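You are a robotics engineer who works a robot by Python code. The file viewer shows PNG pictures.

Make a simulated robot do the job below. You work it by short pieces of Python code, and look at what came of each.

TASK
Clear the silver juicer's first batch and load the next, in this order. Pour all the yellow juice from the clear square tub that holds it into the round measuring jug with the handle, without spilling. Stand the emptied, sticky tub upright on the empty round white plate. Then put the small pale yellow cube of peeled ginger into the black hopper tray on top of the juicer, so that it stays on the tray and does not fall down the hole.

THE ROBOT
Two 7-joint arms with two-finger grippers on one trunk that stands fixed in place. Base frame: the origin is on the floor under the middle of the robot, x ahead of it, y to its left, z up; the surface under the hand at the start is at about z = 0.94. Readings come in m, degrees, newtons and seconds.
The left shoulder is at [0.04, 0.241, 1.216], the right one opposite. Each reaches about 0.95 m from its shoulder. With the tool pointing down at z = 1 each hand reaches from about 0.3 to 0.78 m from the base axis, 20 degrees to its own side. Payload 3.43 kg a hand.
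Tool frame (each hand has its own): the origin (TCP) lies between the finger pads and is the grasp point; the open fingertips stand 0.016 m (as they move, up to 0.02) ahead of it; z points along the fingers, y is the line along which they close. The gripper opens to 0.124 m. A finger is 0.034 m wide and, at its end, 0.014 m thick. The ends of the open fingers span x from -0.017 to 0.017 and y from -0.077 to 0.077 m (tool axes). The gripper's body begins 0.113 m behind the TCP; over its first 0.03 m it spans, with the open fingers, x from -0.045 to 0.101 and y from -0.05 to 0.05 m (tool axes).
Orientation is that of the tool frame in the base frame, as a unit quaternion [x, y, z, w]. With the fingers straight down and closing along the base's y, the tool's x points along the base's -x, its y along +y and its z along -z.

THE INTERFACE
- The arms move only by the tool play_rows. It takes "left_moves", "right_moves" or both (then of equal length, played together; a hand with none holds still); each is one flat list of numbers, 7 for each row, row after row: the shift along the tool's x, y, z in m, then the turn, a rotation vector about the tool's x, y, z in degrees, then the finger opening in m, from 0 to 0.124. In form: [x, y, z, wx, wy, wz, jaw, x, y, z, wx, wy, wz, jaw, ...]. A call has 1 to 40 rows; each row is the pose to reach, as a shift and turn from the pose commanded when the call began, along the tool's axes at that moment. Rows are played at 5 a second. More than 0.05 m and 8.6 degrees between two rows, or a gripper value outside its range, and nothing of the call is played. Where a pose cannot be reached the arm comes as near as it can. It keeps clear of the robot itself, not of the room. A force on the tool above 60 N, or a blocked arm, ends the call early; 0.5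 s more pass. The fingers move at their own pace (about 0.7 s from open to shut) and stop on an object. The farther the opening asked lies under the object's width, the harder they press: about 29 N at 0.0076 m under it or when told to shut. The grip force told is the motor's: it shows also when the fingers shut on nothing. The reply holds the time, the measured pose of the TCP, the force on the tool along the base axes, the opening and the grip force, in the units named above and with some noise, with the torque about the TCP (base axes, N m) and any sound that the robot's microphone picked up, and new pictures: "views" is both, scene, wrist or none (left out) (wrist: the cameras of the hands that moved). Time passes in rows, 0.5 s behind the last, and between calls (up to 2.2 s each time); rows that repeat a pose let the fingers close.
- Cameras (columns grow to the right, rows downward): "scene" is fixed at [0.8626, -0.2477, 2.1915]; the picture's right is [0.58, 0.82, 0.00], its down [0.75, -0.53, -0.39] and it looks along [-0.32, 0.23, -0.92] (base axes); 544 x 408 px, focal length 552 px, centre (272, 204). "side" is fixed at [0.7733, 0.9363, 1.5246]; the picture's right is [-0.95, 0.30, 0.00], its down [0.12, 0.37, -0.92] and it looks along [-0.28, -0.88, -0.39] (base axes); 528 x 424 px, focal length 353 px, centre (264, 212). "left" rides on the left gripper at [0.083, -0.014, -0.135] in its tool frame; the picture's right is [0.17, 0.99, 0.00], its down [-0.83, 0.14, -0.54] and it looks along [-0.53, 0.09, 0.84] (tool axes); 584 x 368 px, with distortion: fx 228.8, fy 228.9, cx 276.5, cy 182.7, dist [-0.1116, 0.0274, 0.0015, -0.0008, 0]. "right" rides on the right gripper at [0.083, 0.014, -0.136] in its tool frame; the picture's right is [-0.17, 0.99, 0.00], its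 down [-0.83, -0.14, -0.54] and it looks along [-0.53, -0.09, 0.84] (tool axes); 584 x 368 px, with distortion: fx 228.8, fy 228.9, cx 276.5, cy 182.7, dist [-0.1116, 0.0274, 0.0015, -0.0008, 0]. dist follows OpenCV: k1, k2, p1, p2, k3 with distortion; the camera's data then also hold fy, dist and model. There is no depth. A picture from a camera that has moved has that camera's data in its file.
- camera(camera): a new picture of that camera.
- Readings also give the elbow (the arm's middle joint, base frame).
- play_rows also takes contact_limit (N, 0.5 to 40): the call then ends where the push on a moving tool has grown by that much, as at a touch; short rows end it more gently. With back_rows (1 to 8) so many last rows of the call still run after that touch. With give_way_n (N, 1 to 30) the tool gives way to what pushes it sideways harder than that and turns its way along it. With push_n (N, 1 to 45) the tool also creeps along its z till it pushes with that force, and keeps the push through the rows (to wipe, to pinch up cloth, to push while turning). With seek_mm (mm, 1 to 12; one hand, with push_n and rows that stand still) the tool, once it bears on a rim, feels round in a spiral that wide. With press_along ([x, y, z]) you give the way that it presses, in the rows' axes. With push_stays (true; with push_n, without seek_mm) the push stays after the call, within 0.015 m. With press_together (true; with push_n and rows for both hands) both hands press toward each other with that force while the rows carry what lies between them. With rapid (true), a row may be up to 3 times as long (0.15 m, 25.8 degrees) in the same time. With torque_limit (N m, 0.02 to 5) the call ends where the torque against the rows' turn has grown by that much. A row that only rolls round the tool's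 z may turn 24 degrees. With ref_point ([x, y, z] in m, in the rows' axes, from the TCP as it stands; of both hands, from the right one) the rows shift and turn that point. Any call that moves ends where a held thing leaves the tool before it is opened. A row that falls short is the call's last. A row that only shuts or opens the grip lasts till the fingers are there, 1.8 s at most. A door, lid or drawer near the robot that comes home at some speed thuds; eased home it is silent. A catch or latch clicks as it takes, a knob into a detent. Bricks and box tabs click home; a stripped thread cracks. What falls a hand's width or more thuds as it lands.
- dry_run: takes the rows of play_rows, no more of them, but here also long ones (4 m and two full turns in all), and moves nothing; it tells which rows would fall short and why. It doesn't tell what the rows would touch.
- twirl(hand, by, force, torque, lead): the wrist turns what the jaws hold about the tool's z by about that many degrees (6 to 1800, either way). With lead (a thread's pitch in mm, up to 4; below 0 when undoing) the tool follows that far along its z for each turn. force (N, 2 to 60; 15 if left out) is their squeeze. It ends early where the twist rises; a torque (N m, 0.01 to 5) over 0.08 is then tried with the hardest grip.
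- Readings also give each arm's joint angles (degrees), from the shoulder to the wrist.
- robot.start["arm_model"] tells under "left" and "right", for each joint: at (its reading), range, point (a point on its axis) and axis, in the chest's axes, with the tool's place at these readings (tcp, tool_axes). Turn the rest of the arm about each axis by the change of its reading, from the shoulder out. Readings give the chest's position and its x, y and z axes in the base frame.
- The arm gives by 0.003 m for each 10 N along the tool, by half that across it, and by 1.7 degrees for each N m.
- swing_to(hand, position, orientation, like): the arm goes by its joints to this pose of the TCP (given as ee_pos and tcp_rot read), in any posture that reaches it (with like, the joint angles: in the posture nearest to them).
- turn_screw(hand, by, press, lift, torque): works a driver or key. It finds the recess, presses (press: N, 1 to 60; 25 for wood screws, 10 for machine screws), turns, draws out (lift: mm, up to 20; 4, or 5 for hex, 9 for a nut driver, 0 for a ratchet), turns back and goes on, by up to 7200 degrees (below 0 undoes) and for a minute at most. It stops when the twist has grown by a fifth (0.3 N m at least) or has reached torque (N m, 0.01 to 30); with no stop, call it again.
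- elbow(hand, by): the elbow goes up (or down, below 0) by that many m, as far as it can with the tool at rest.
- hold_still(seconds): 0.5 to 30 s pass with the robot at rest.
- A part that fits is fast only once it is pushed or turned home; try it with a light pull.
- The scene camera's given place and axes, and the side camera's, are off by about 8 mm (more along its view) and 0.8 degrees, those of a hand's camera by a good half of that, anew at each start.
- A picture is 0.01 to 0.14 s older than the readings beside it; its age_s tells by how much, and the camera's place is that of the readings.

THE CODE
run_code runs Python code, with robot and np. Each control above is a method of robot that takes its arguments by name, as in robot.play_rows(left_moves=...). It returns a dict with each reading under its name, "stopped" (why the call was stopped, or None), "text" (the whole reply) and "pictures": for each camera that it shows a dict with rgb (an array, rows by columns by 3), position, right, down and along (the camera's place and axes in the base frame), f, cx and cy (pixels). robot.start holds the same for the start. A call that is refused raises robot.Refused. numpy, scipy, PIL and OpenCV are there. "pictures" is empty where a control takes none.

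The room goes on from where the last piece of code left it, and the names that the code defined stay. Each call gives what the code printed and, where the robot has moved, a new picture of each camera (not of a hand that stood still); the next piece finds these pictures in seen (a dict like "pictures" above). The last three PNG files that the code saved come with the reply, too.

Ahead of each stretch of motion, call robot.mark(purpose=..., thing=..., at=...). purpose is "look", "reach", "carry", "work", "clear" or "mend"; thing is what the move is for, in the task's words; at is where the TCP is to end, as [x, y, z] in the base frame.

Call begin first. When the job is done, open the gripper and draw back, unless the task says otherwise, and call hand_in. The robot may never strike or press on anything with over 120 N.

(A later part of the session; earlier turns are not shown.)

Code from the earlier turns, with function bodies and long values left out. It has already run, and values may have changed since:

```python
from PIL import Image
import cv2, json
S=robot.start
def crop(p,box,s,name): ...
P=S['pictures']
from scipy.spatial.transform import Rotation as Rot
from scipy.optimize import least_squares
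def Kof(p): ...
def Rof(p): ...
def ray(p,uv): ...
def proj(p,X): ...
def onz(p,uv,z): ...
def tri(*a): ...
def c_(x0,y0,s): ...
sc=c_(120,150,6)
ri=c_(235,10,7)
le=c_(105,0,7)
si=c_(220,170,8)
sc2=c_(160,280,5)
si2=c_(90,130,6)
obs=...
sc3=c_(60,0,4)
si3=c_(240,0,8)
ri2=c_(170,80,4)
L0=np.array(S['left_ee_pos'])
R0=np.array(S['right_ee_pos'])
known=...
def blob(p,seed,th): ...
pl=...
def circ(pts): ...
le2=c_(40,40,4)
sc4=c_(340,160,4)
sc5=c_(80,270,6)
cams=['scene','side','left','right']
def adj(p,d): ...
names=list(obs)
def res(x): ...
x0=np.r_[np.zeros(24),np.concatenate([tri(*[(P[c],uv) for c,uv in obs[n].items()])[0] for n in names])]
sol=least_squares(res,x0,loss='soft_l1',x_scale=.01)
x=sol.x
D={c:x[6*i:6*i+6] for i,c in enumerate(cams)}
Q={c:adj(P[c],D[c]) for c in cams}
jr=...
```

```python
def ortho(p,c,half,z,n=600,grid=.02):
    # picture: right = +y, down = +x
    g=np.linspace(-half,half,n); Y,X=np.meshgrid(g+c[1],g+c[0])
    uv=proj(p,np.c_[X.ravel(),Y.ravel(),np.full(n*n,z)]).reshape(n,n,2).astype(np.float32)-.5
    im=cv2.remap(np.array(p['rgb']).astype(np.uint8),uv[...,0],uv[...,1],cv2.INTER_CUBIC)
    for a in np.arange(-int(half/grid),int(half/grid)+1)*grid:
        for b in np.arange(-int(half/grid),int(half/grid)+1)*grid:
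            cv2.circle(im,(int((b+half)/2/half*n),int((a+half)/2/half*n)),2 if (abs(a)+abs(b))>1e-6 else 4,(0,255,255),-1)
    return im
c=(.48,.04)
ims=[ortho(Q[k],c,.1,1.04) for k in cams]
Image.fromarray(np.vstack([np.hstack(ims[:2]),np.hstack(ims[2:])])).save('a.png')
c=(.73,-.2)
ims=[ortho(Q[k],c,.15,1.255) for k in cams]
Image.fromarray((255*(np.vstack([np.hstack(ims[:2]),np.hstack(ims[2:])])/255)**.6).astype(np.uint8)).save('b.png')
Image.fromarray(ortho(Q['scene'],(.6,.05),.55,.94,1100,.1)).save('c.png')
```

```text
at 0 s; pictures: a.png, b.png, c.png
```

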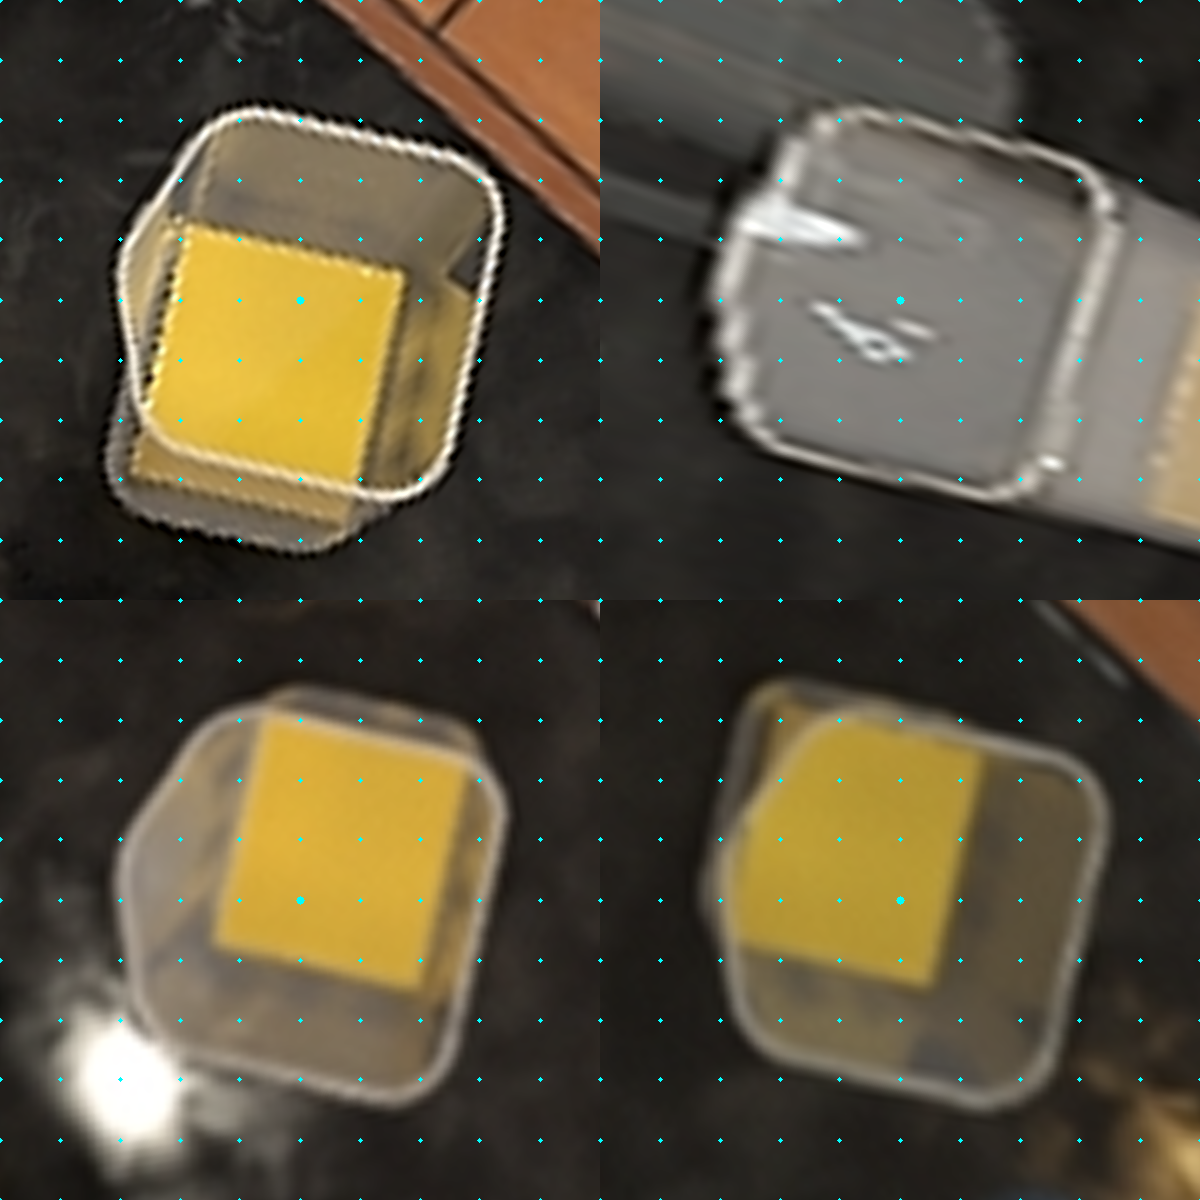

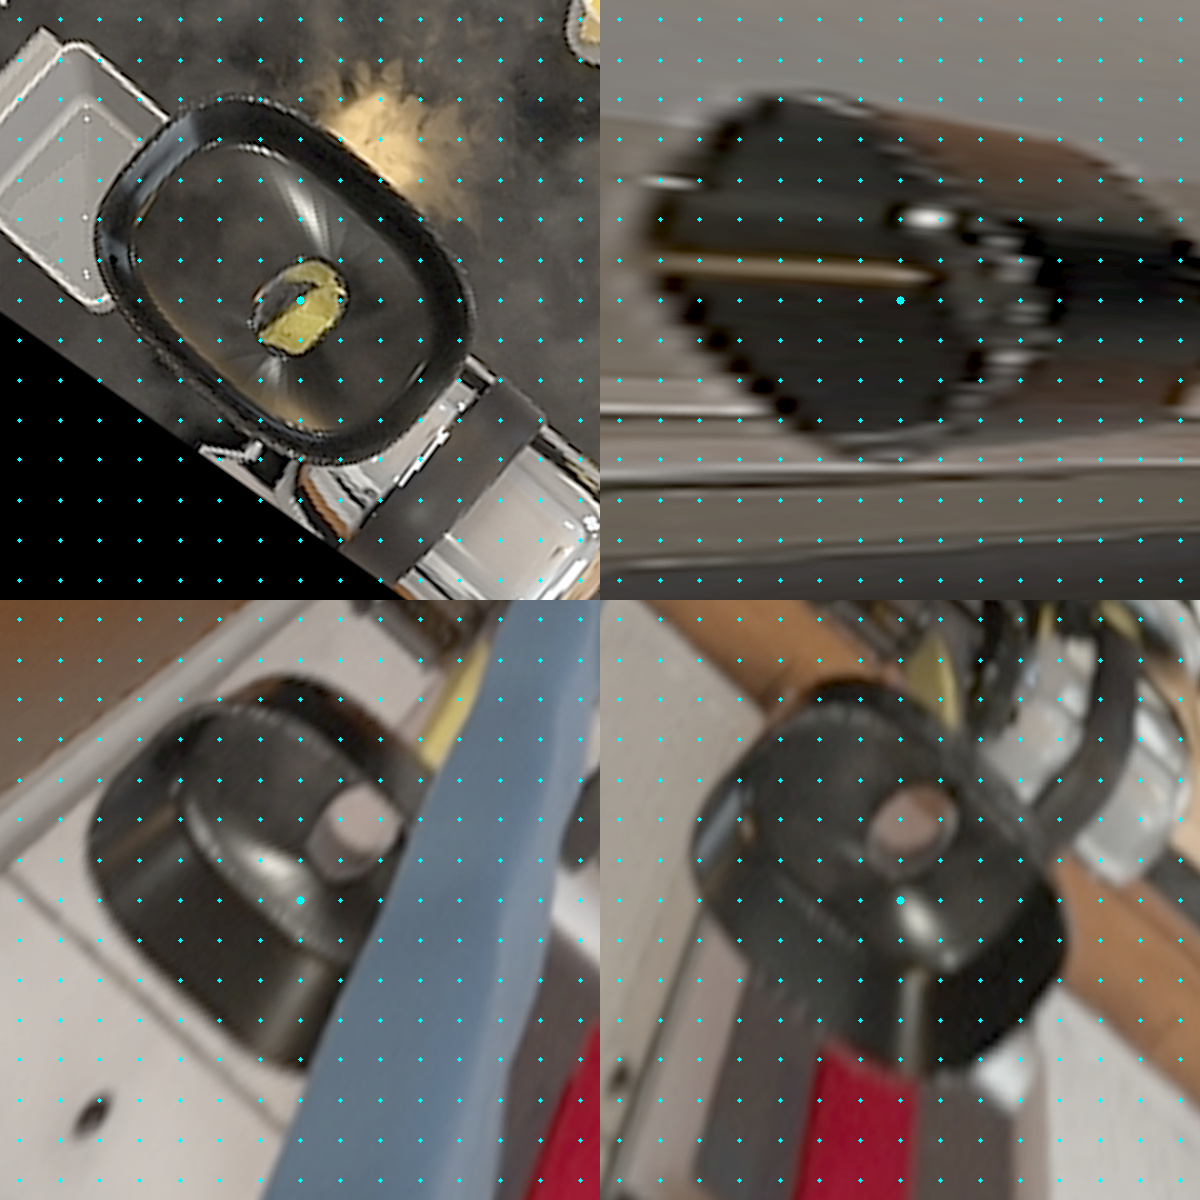

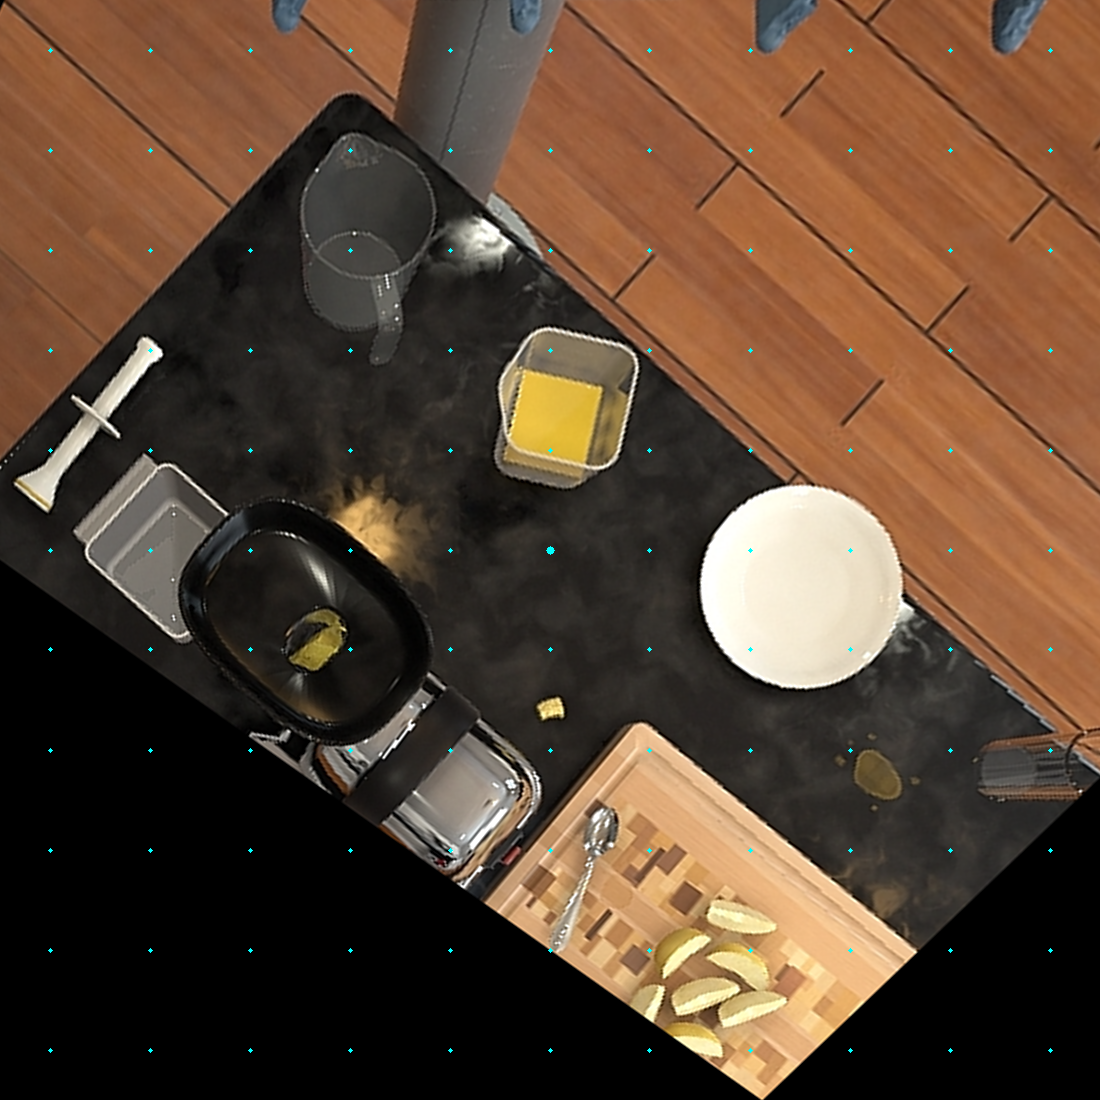

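```python
def orthoP(p,o,er,ed,half,n=600,grid=.01):
    g=np.linspace(-half,half,n); A,B=np.meshgrid(g,g)
    X=np.array(o)+A.reshape(-1,1)*np.array(er)+B.reshape(-1,1)*np.array(ed)
    uv=proj(p,X).reshape(n,n,2).astype(np.float32)-.5
    im=cv2.remap(np.array(p['rgb']).astype(np.uint8),uv[...,0],uv[...,1],cv2.INTER_CUBIC)
    k=int(half/grid+1e-6)
    for a in np.arange(-k,k+1)*grid:
        for b in np.arange(-k,k+1)*grid:
            cv2.circle(im,(int((b+half)/2/half*n),int((a+half)/2/half*n)),1 if (abs(a)+abs(b))>1e-6 else 4,(0,255,255),-1)
    return im
def gam(a,g=.7): return (255*(a/255.)**g).astype(np.uint8)
ims=[orthoP(Q['scene'],R0+[.012,0,.05],[0,1,0],[0,0,-1],.1),orthoP(Q['scene'],L0+[.012,0,.05],[0,1,0],[0,0,-1],.1),
orthoP(Q['right'],R0+[-.012,0,.05],[0,1,0],[0,0,-1],.1),orthoP(Q['left'],L0+[-.012,0,.05],[0,1,0],[0,0,-1],.1)]
Image.fromarray(gam(np.vstack([np.hstack(ims[:2]),np.hstack(ims[2:])]))).save('a.png')
yaw=np.radians(-12.4); ex=np.array([np.cos(yaw),np.sin(yaw),0]); ey=np.array([-np.sin(yaw),np.cos(yaw),0]); ez=np.array([0,0,1.])
ims=[orthoP(Q[k],[.481,.047,.944],ey,ex,.1) for k in ['scene','left','right']]+[orthoP(Q['side'],np.array([.481,.047,.99])+.04*ey,-ex,-ez,.1)]
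Image.fromarray(gam(np.vstack([np.hstack(ims[:2]),np.hstack(ims[2:])]))).save('b.png')
ims=[orthoP(Q[k],[.481,.047,1.04],ey,ex,.1) for k in ['scene','left','right','side']]
Image.fromarray(gam(np.vstack([np.hstack(ims[:2]),np.hstack(ims[2:])]))).save('c.png')
```

```text
at 0 s; pictures: a.png, b.png, c.png
```

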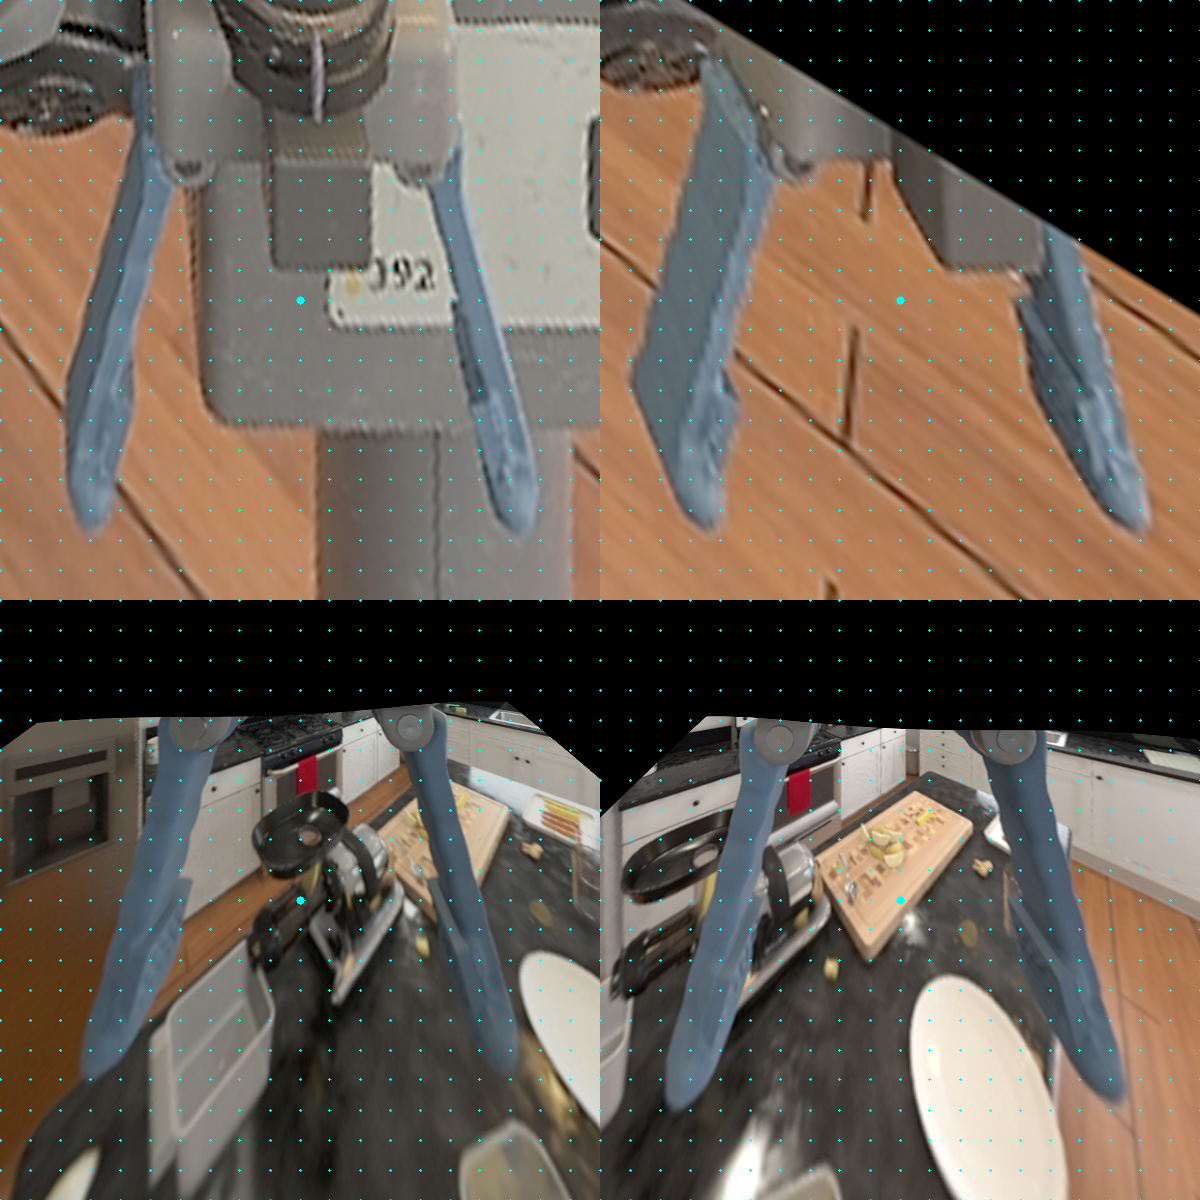

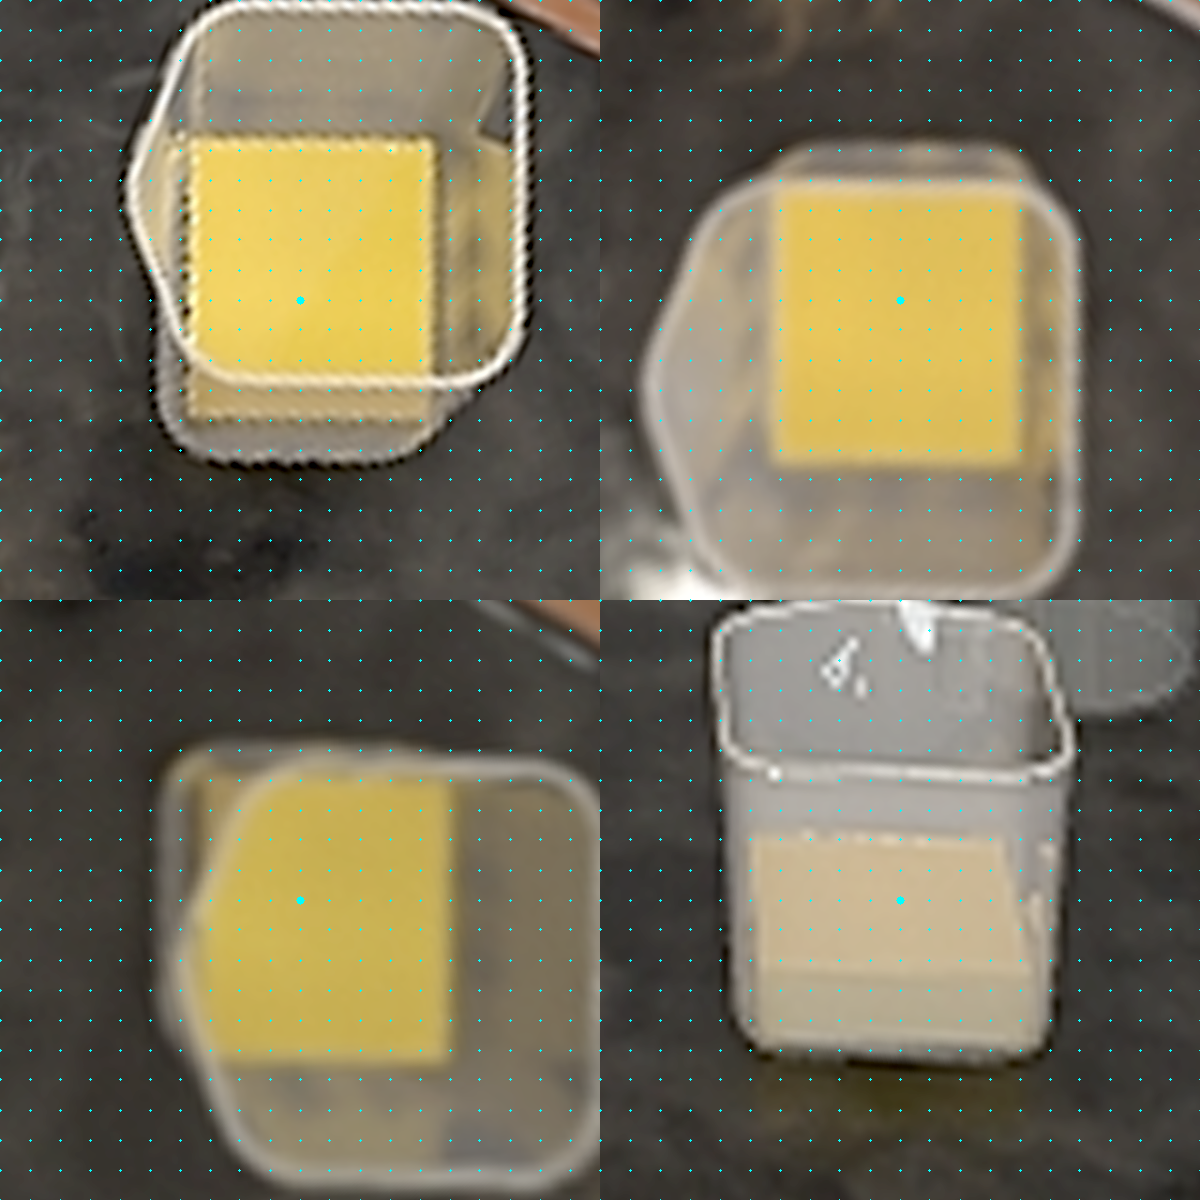

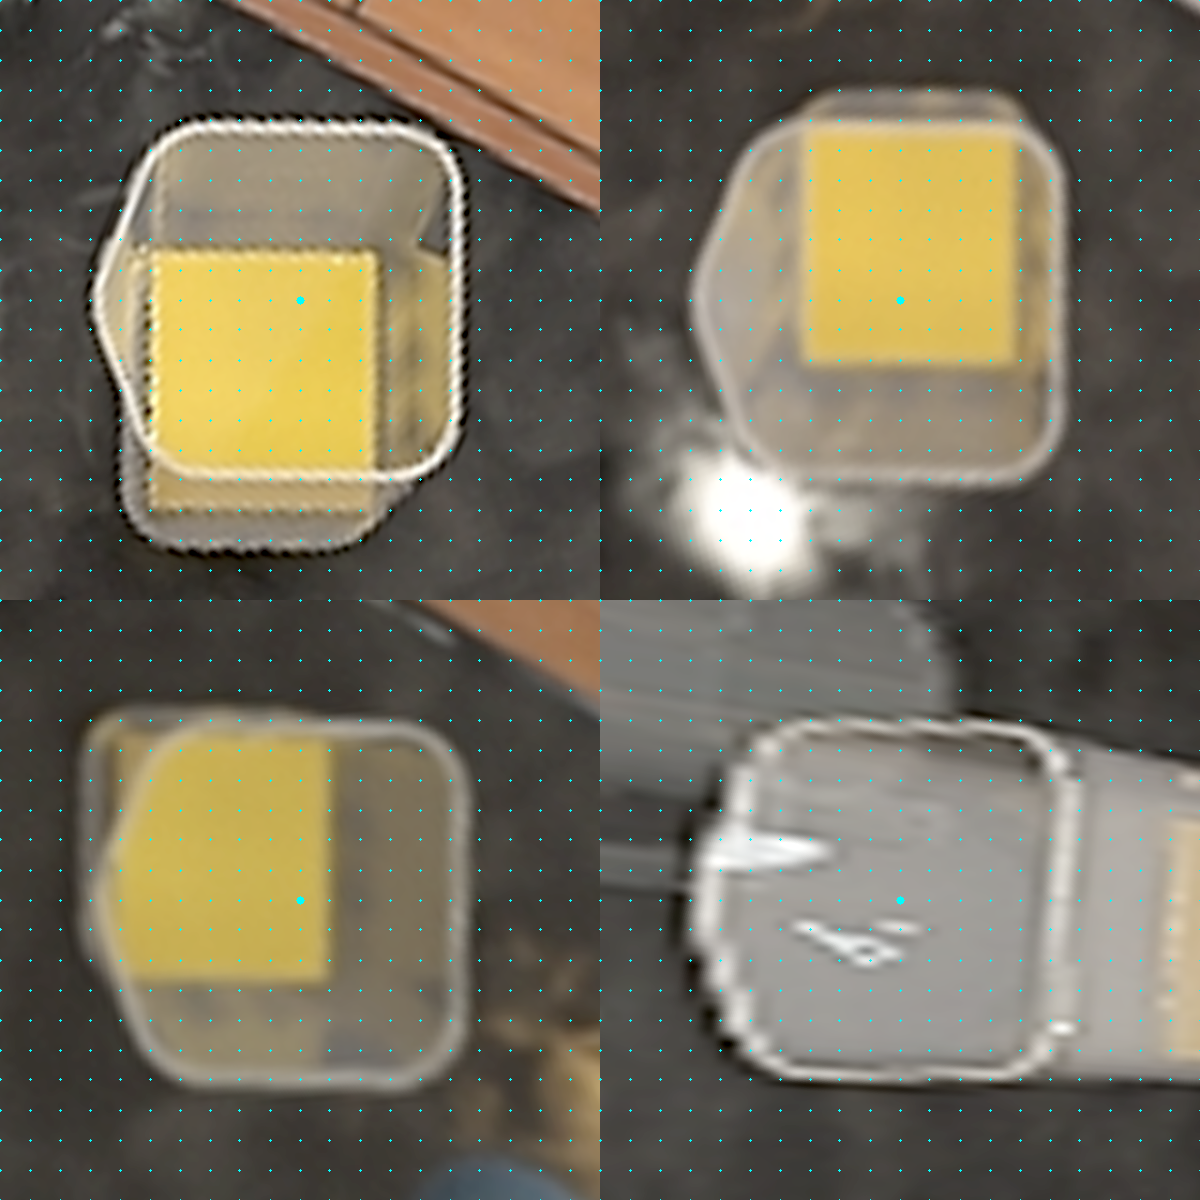

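```python
def avg(cam,n=4):
    ps=[robot.camera(camera=cam)['pictures'][cam] for _ in range(n)]
    p=dict(ps[-1]); p['rgb']=np.mean([np.array(q['rgb'],float) for q in ps],0).round().astype(np.uint8); return adj(p,D[cam])
A={c:avg(c) for c in cams}
def cropg(p,box,s,name,g=.7):
    im=Image.fromarray(gam(np.array(p['rgb']),g)).crop(box)
    im=im.resize((im.width*s,im.height*s),Image.BICUBIC); im.save(name)
cropg(A['left'],(130,130,230,250),8,'a.png',.6)
cropg(A['right'],(330,135,430,255),8,'b.png',.6)
cropg(A['scene'],(75,60,205,170),9,'c.png',.8)
print(robot.camera(camera='left')['text'])
```

```text
taken
at 0 s; pictures: a.png, b.png, c.png
```

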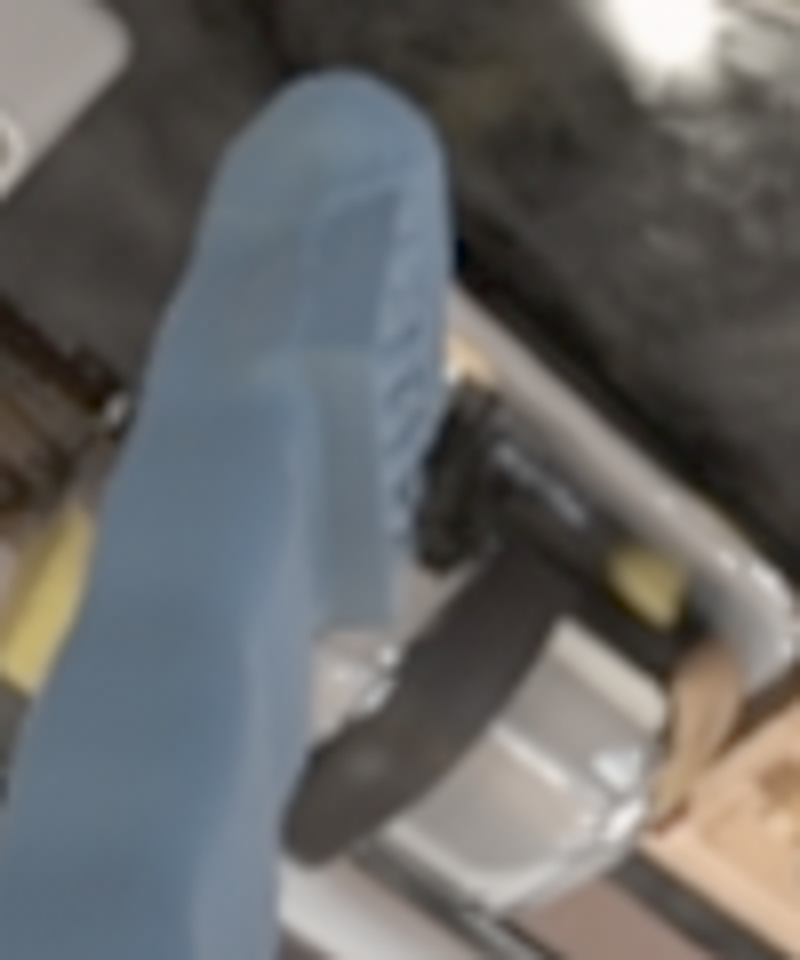

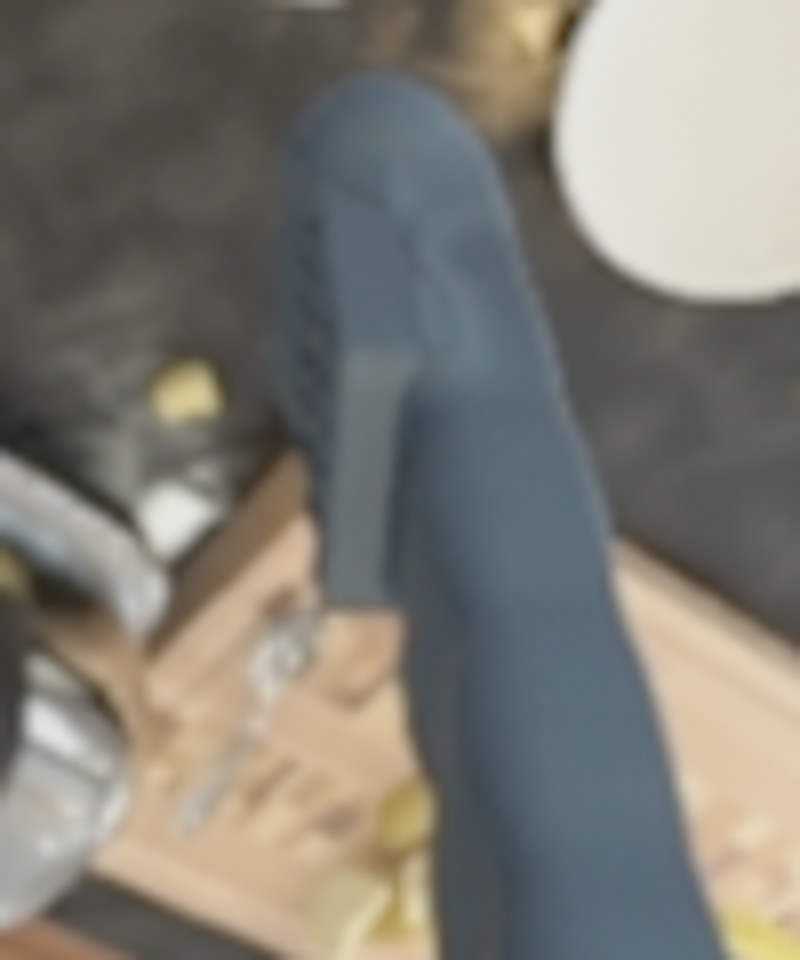

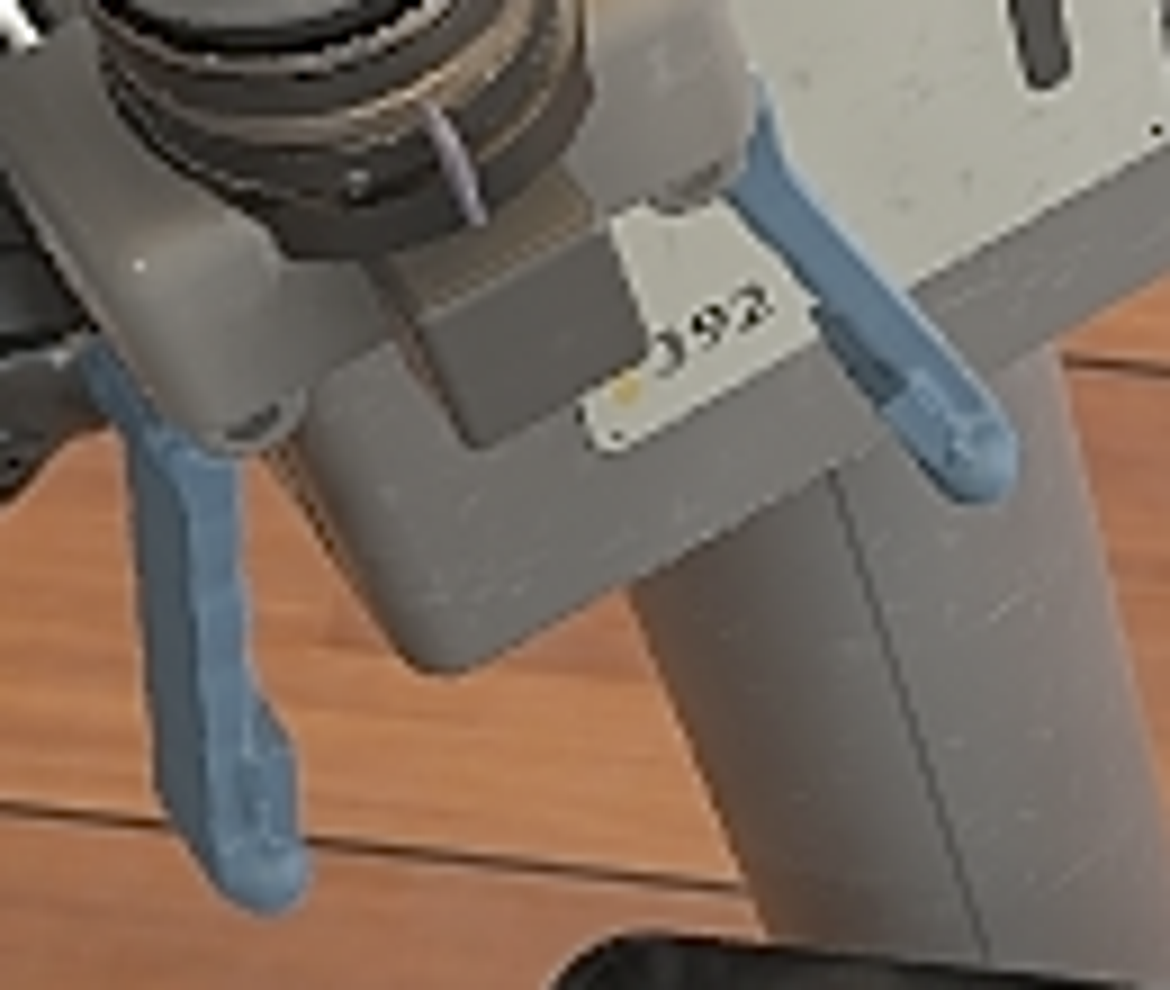

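```python
def pad(p,T,near,far,front):
    f=lambda v:np.r_[proj(p,T+[-v[0],v[1],-v[2]])[0]-near,proj(p,T+[v[0],v[1],-v[2]])[0]-far]
    s=least_squares(f,[.016,0,-.02]); w=s.x[0]
    o,v=ray(p,front); X=o+v*((T[0]-w-o[0])/v[0])-T
    return s.x,s.fun,X*[-1,1,-1]
a=c_(130,130,8);b=c_(330,135,8)
for PP in (P,Q):
    print(pad(PP['left'],L0,a(372,352),a(392,628),a(402,185)))
    print(pad(PP['right'],R0,b(342,350),b(326,606),b(320,183)))
c=c_(75,60,9)
for uv in [(878,410),(925,465),(945,492),(908,385),(298,765),(300,840)]:
    o,v=ray(Q['scene'],c(*uv)); print(uv,(o+v*((R0[0]+.017-o[0])/v[0])-R0)*[-1,1,-1])
o,v=ray(Q['scene'],c(815,322)); print((o+v*((R0[0]-.017-o[0])/v[0])-R0)*[-1,1,-1])
cropg(A['left'],(335,160,425,270),8,'a.png',.6)
cropg(A['right'],(140,160,230,270),8,'b.png',.6)
cropg(A['scene'],(240,0,350,85),10,'c.png',.8)
```

```text
(array([ 0.0123, -0.0582, -0.0295]), array([-0.1629,  0.0123,  0.1799, -0.0161]), array([ 0.0123, -0.0647, -0.0051]))
(array([ 0.0113,  0.0528, -0.0326]), array([ 0.2274,  0.0161, -0.2496, -0.021 ]), array([ 0.0113,  0.0592, -0.0094]))
(array([ 0.012 , -0.0565, -0.0236]), array([-0.202 ,  0.0157,  0.2229, -0.0205]), array([ 0.012 , -0.063 ,  0.0006]))
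(array([ 0.0111,  0.0527, -0.0309]), array([ 0.3126,  0.024 , -0.3431, -0.0307]), array([ 0.0111,  0.0591, -0.0079]))
(878, 410) [-0.017   0.0552 -0.0224]
(925, 465) [-0.017   0.0604 -0.0008]
(945, 492) [-0.017   0.0626  0.0097]
(908, 385) [-0.017   0.0615 -0.0244]
(298, 765) [-0.017  -0.0567 -0.017 ]
(300, 840) [-0.017  -0.0624  0.0026]
[ 0.017   0.0595 -0.0038]
at 0 s; pictures: a.png, b.png, c.png
```

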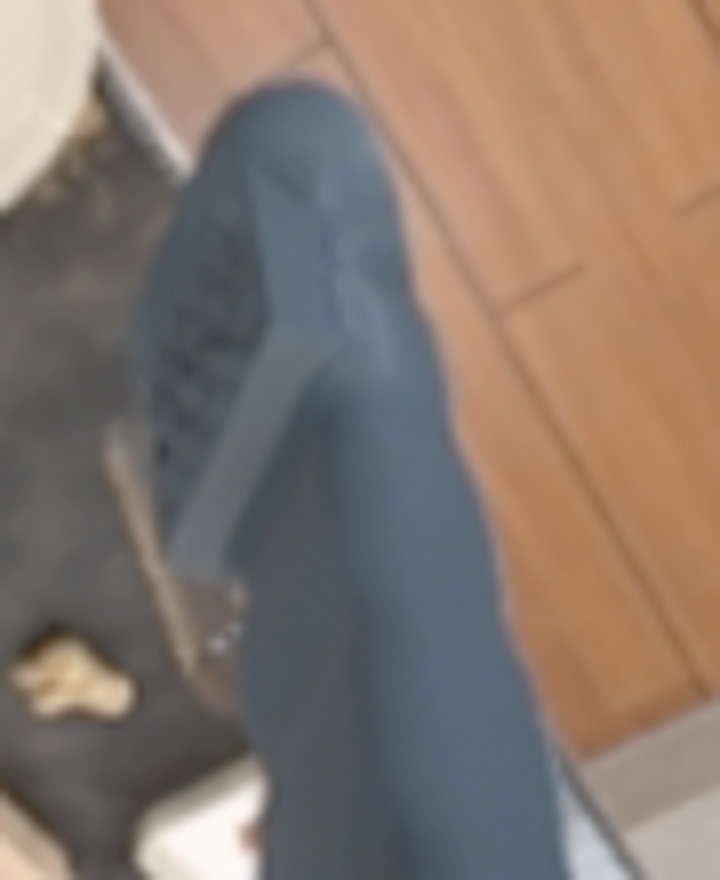

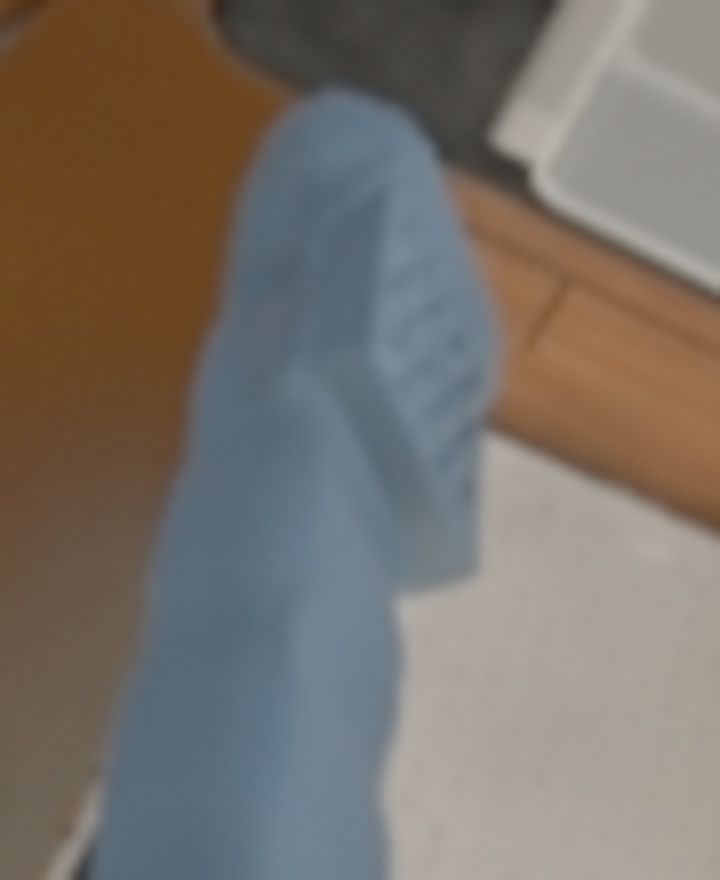

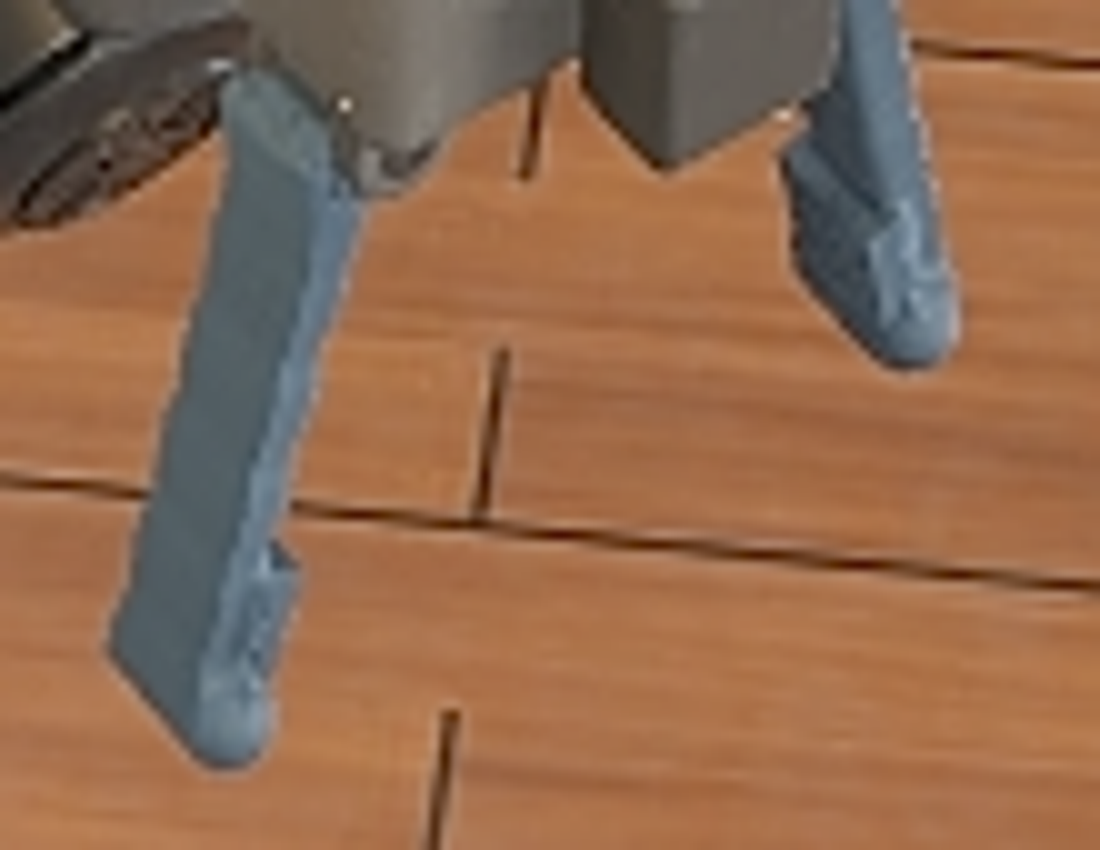

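```python
AM=S['arm_model']; CH=np.array(S['chest position'])
def fk(h,q):
    m=AM[h]; R=np.eye(3); t=np.zeros(3); pts=[]
    for i in range(7):
        a=np.array(m['axis'][i]);p=np.array(m['point'][i]); pts.append(R@p+t+CH)
        Ri=Rot.from_rotvec(a/np.linalg.norm(a)*np.radians(q[i]-m['at'][i])).as_matrix()
        t=t+R@(p-Ri@p); R=R@Ri
    return R@np.array(m['tcp'])+t+CH,R@np.array(m['tool_axes']).T,np.array(pts)
def ik(h,p,R,q0,ez_=None,w=1e-4):
    rg=np.array(AM[h]['range'])
    def f(q):
        a,b,pts=fk(h,q); r=np.r_[(a-p)*3,Rot.from_matrix(b@R.T).as_rotvec(),w*(q-q0)]
        return r if ez_ is None else np.r_[r,(pts[3,2]-ez_)*.3]
    s=least_squares(f,np.clip(q0,rg[:,0]+1,rg[:,1]-1),bounds=(rg[:,0],rg[:,1]),max_nfev=60); return s.x,np.linalg.norm(s.fun[:6])
def toolR(yaw,phi,up=True):
    y,f=np.radians([yaw,phi]); z=np.array([np.cos(y)*np.cos(f),np.sin(y)*np.cos(f),-np.sin(f)])
    x=np.array([np.cos(y)*np.sin(f),np.sin(y)*np.sin(f),np.cos(f)])*(1 if up else -1)
    return np.c_[x,np.cross(z,x),z]
Rz=lambda a:Rot.from_euler('z',a,degrees=True).as_matrix(); Rx=lambda a:Rot.from_euler('x',a,degrees=True).as_matrix()
# handle
print('handle root',tri((Q['scene'],sc(428,385)),(Q['right'],ri(382,528)),(Q['left'],le(382,440)),(Q['side'],si(455,280))))
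print('handle knee',tri((Q['scene'],sc(505,465)),(Q['right'],ri(412,615)),(Q['left'],le(410,550)),(Q['side'],si(395,305))))
print('chest label',tri((Q['scene'],sc3(548,125)),(Q['side'],(396,163))),tri((Q['scene'],sc3(330,438)),(Q['side'],(358,195))))
T0=np.array([.481,.047,.94]); J=np.array([.3314,-.145,1.085]); PL=np.array([.6414,.2931,.946])
phi=25; Rg=toolR(0,phi); tg=np.array([.015,0,.029]); lip=np.array([0,-.068,.1])
rng=np.random.default_rng(0)
def sols(h,p,R,ez_,n=10):
    rg=np.array(AM[h]['range']); out=[]
    for _ in range(n):
        q,e=ik(h,p,R,rng.uniform(rg[:,0],rg[:,1]),ez_,1e-6)
        if e<2e-3 and not any(np.abs(q-o).max()<8 for o in out): out.append(q)
    return out
poses={'grasp':(T0+Rz(-12.4)@tg,Rz(-12.4)@Rg)}
for th in (55,110):
    Rt=Rz(-65)@Rx(th); poses['pour%d'%th]=(J+[0,0,.035]+Rt@(tg-lip),Rt@Rg)
poses['plate']=(PL+Rz(-12)@tg,Rz(-12)@Rg)
for k,(p,R) in poses.items():
    for e in (1.1,1.3):
        for q in sols('left',p,R,e,8): print(k,e,q.round(),fk('left',q)[2][3],fk('left',q)[2][5])
```

```text
handle root (array([ 0.3903, -0.1309,  1.073 ]), [0.0016, 0.0009, 0.0022, 0.0043])
handle knee (array([ 0.4232, -0.1249,  1.0656]), [0.0058, 0.0038, 0.0027, 0.0023])
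chest label (array([0.1065, 0.0894, 1.2499]), [0.0017, 0.0017]) (array([ 0.1062, -0.0848,  1.0922]), [0.0014, 0.0014])
grasp 1.1 [  70.   34. -101.  137.  141.  112.   57.] [0.3416 0.4185 1.1   ] [0.2788 0.0915 1.0725]
grasp 1.1 [  70.   34. -101.  137.   34. -112.  -50.] [0.3416 0.4185 1.1   ] [0.2788 0.0915 1.0725]
pour55 1.1 [  70.   21.  -78.  142.   38.  -94. -141.] [0.3741 0.3455 1.1   ] [0.2551 0.0479 1.1944]
pour55 1.1 [ 70.  21. -78. 142. 162.  94. -17.] [0.3741 0.3455 1.1   ] [0.2551 0.0479 1.1944]
plate 1.1 [  47.   64.  -61.  115.   30.  -47. -107.] [0.1891 0.5571 1.1   ] [0.4389 0.3361 1.0785]
plate 1.3 [112. -23. 142. 115.   3. -88.  71.] [0.3706 0.1156 1.3196] [0.4389 0.3364 1.0783]
plate 1.3 [ 115.   54. -147.  115.  159.   44.  111.] [0.2611 0.5264 1.288 ] [0.4389 0.3361 1.0786]
plate 1.3 [-63. 128.  29. 115.  -1. -45. -42.] [0.2672 0.5182 1.3   ] [0.4389 0.3361 1.0785]
at 0 s; pictures: none, as the robot has not moved
```

```python
U=lambda v:np.array(v,float)/np.linalg.norm(v)
def cr(a,b): return np.array([a[1]*b[2]-a[2]*b[1],a[2]*b[0]-a[0]*b[2],a[0]*b[1]-a[1]*b[0]])
def rot(a,t):
    K=np.array([[0,-a[2],a[1]],[a[2],0,-a[0]],[-a[1],a[0],0]]); return np.eye(3)+np.sin(t)*K+(1-np.cos(t))*K@K
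def sp1(a,u,v):
    u=u-a*(a@u);v=v-a*(a@v); return np.arctan2(a@cr(u,v),u@v)
def sp4(a,u,w,d): # w . rot(a,t) u = d
    c=(a@u)*(a@w); A_=w@u-c; B=w@cr(a,u); r=np.hypot(A_,B)
    if abs(d-c)>r: return []
    b=np.arctan2(B,A_); e=np.arccos((d-c)/r); return [b+e,b-e]
def three(a,b,c,R):
    out=[]
    for t2 in sp4(b,c,a,a@R@c):
        R2=rot(b,t2); t1=sp1(a,R2@c,R@c); M=(rot(a,t1)@R2).T@R; out.append((t1,t2,sp1(c,b,M@b)))
    return out
def aik(h,p,R,sw):
    m=AM[h]; ax=[U(a) for a in m['axis']]; pt=np.array(m['point']); at=np.array(m['at']); rg=np.array(m['range'])
    Rd=R@np.array(m['tool_axes']); W=p-CH+Rd@(pt[5]-m['tcp']); s=pt[1]; d=np.linalg.norm(W-s); n=(W-s)/d
    u=pt[5]-pt[3]; w=s-pt[3]; out=[]
    dn=U(np.array([0,0,-1.])+n*n[2]); e=rot(n,np.radians(sw)*(1 if h=='left' else -1))@dn
    for t4 in sp4(ax[3],u,w,(u@u+w@w-d*d)/2):
        R4=rot(ax[3],t4); n0=U(pt[3]+R4@u-s); e0=U(-w+n0*(w@n0))
        Rs=np.c_[n,e,cr(n,e)]@np.c_[n0,e0,cr(n0,e0)].T
        for a in three(*ax[:3],Rs):
            for b in three(*ax[4:],(Rs@R4).T@Rd):
                q=at+np.degrees([*a,t4,*b]); q=(q+180)%360-180
                mg=np.minimum(q-rg[:,0],rg[:,1]-q).min()
                if mg>0: out.append((mg,q,s-Rs@w+CH,W+CH))
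    return out
def best(h,p,R,sws=range(0,160,10),sg=None):
    o=[(a,sw) for sw in sws for a in aik(h,p,R,sw) if sg is None or a[1][5]*sg>0]
    if not o: return None
    a,sw=max(o,key=lambda t:t[0][0]); return 'mg %.0f sw %d..%d(%d) q %s el %s wr %s'%(a[0],min(s for _,s in o),max(s for _,s in o),sw,a[1].round(),a[2].round(2),a[3].round(2))
for phi in (15,30):
    Rg=toolR(0,phi)
    for sg in (1,-1):
        print('phi',phi,'sg',sg)
        print(' grasp',best('left',T0+Rz(-12.4)@tg,Rz(-12.4)@Rg,sg=sg))
        for yw in (-50,-65,-80,-95):
            for th in (50,110):
                Rt=Rz(yw)@Rx(th); print('  ',yw,th,best('left',J+[0,0,.035]+Rz(yw)@[0,.012,0]+Rt@(tg-lip),Rt@Rg,sg=sg))
```

```text
phi 15 sg 1
 grasp mg 8 sw 0..130(0) q [ -6.   4. -33. 136. 138.  67.   1.] el [0.03 0.25 0.85] wr [0.26 0.09 1.03]
   -50 50 None
   -50 110 None
   -65 50 mg 4 sw 90..150(100) q [  96.   30. -105.  140.  159.   64.   29.] el [0.37 0.4  1.24] wr [0.29 0.08 1.17]
   -65 110 None
   -80 50 mg 14 sw 10..150(120) q [ 113.   25. -123.  130.  141.   40.   71.] el [0.36 0.37 1.34] wr [0.35 0.08 1.17]
   -80 110 mg 4 sw 80..150(90) q [ 87.  30. -94. 140. 152.  52. -26.] el [0.37 0.4  1.2 ] wr [0.29 0.07 1.19]
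   -95 50 mg 25 sw 0..150(20) q [  33.    3.  -33.  119. -137.   78.  -93.] el [0.26 0.24 0.92] wr [0.41 0.07 1.17]
   -95 110 mg 13 sw 0..150(10) q [  26.   -4.  -30.  131. -143.   74. -145.] el [0.23 0.2  0.9 ] wr [0.35 0.08 1.19]
phi 15 sg -1
 grasp mg 8 sw 0..130(0) q [  -6.    4.  -33.  136.   -6.  -67. -142.] el [0.03 0.25 0.85] wr [0.26 0.09 1.03]
   -50 50 None
   -50 110 None
   -65 50 mg 4 sw 0..150(0) q [ 15.  -9. -31. 140.  49. -93. 148.] el [0.16 0.17 0.87] wr [0.29 0.08 1.17]
   -65 110 None
   -80 50 mg 14 sw 0..150(10) q [ 24.  -2. -30. 130.  69. -86. 143.] el [0.21 0.21 0.89] wr [0.35 0.08 1.17]
   -80 110 mg 4 sw 0..150(0) q [ 17. -11. -32. 140.  57. -81.  83.] el [0.17 0.15 0.88] wr [0.29 0.07 1.19]
   -95 50 mg 25 sw 0..150(20) q [ 33.   3. -33. 119.  87. -78. 132.] el [0.26 0.24 0.92] wr [0.41 0.07 1.17]
   -95 110 mg 13 sw 0..150(10) q [ 26.  -4. -30. 131.  79. -74.  77.] el [0.23 0.2  0.9 ] wr [0.35 0.08 1.19]
phi 30 sg 1
 grasp mg 7 sw 0..120(0) q [  3.  -2. -31. 137. 133. 100. -19.] el [0.09 0.21 0.85] wr [0.29 0.09 1.09]
   -50 50 mg 1 sw 0..100(0) q [ 15. -18. -50. 143. 116. 118. -87.] el [0.15 0.11 0.89] wr [0.22 0.02 1.21]
   -50 110 mg 4 sw 0..150(0) q [   7.  -15.  -66.  140.  108.   76. -110.] el [0.09 0.12 0.87] wr [ 0.16 -0.03  1.17]
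   -65 50 mg 4 sw 0..60(0) q [ 18. -16. -40. 140. 142. 114. -91.] el [0.17 0.12 0.89] wr [0.26 0.04 1.21]
   -65 110 mg 1 sw 0..150(0) q [   8.  -12.  -56.  143.  137.   70. -118.] el [0.11 0.14 0.87] wr [0.19 0.01 1.17]
   -80 50 mg 10 sw 140..150(150) q [ 139.    4. -136.  134.  153.   55.   84.] el [0.3  0.25 1.48] wr [0.31 0.05 1.21]
   -80 110 mg 2 sw 20..150(20) q [  24.    1.  -52.  142.  160.   67. -105.] el [0.21 0.22 0.89] wr [0.24 0.04 1.17]
   -95 50 mg 16 sw 20..150(70) q [  70.   25.  -72.  126. -148.   51.  -32.] el [0.37 0.37 1.11] wr [0.36 0.05 1.21]
   -95 110 mg 6 sw 70..150(70) q [ 66.  26. -78. 138. 157.  47. -44.] el [0.36 0.37 1.08] wr [0.29 0.06 1.17]
phi 30 sg -1
 grasp mg 7 sw 0..140(0) q [   3.   -2.  -31.  137.   14. -100. -137.] el [0.09 0.21 0.85] wr [0.29 0.09 1.09]
   -50 50 mg 1 sw 0..150(20) q [  29.   -7.  -55.  143.   29. -129. -163.] el [0.23 0.17 0.91] wr [0.22 0.02 1.21]
   -50 110 mg 4 sw 0..150(0) q [  7. -15. -66. 140. -30. -76. 112.] el [0.09 0.12 0.87] wr [ 0.16 -0.03  1.17]
   -65 50 mg 4 sw 0..150(0) q [  18.  -16.  -40.  140.   36. -114.  164.] el [0.17 0.12 0.89] wr [0.26 0.04 1.21]
   -65 110 mg 1 sw 0..150(0) q [  8. -12. -56. 143.  -4. -70. 100.] el [0.11 0.14 0.87] wr [0.19 0.01 1.17]
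   -80 50 mg 10 sw 0..150(10) q [  27.   -7.  -36.  134.   56. -105.  161.] el [0.23 0.18 0.91] wr [0.31 0.05 1.21]
   -80 110 mg 2 sw 0..150(0) q [ 11. -11. -45. 142.  25. -68.  89.] el [0.13 0.15 0.87] wr [0.24 0.04 1.17]
   -95 50 mg 18 sw 0..150(20) q [ 36.  -0. -36. 126.  72. -93. 152.] el [0.27 0.22 0.93] wr [0.36 0.05 1.21]
   -95 110 mg 6 sw 0..150(0) q [ 15. -11. -35. 138.  54. -70.  78.] el [0.16 0.16 0.88] wr [0.29 0.06 1.17]
at 0 s; pictures: none, as the robot has not moved
```

```python
from scipy.spatial.transform import Slerp
def dens(keys,dp=.04,da=10):
    out=[keys[0]]
    for (p0,R0_),(p1,R1) in zip(keys,keys[1:]):
        rv=Rot.from_matrix(R0_.T@R1).as_rotvec(); n=int(np.ceil(max(np.linalg.norm(p1-p0)/dp,np.degrees(np.linalg.norm(rv))/da,1e-6)))
        out+=[(p0+(p1-p0)*i/n,R0_@Rot.from_rotvec(rv*i/n).as_matrix()) for i in range(1,n+1)]
    return out
def dp(h,path,sg=None,q0=None,step=32):
    prev=None
    for i,(p,R) in enumerate(path):
        c=[(a,sw) for sw in range(0,170,10) for a in aik(h,p,R,sw) if sg is None or a[1][5]*sg>0]
        rg=np.array(AM[h]['range']); cur=[]
        for a,sw in c:
            mg=np.delete(np.minimum(a[1]-rg[:,0],rg[:,1]-a[1]),3); cost=(np.exp(-mg/12)).sum()+np.exp(-abs(a[1][5])/15)
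            if prev is None:
                if q0 is None or np.abs(a[1]-q0).max()<step: cur.append((cost,[(a,sw)]))
            else:
                o=[(pc+cost+((pp[-1][0][1]-a[1])**2).sum()/2000,pp) for pc,pp in prev if np.abs(pp[-1][0][1]-a[1]).max()<step]
                if o: b=min(o,key=lambda t:t[0]); cur.append((b[0],b[1]+[(a,sw)]))
        if not cur: return i,(min(prev,key=lambda t:t[0]) if prev else None)
        prev=cur
    return None,min(prev,key=lambda t:t[0])
def keysfor(phi,yw,ypl):
    Rg=toolR(0,phi); G=(T0+Rz(-12.4)@tg,Rz(-12.4)@Rg)
    ks=[(G[0]-.1*G[1][:,2],G[1]),G,(G[0]+[0,0,.05],G[1])]
    for th,back,hh in ((15,.07,.08),(50,.015,.045),(110,.01,.03),(50,.015,.045),(15,.07,.08)):
        Rt=Rz(yw)@Rx(th); ks.append((J+Rz(yw)@[0,back,hh]+Rt@(tg-lip),Rt@Rg))
    ks+=[(PL+Rz(ypl)@tg+[0,0,.05],Rz(ypl)@Rg),(PL+Rz(ypl)@tg,Rz(ypl)@Rg)]
    return ks
for phi,yw in ((20,-88),(20,-100)):
  for sg in (1,-1):
    path=dens(keysfor(phi,yw,-50)); f,r=dp('left',path,sg)
    print(phi,yw,sg,'fail',f,len(path),r and r[0])
    if r:
        for a,sw in r[1][::4]: print('    ',sw,a[1].round(),a[2].round(2),a[3].round(2))
```

```text
20 -88 1 fail 0 48 None
20 -88 -1 fail 0 48 None
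20 -100 1 fail 0 50 None
20 -100 -1 fail 0 50 None
at 0 s; pictures: none, as the robot has not moved
```

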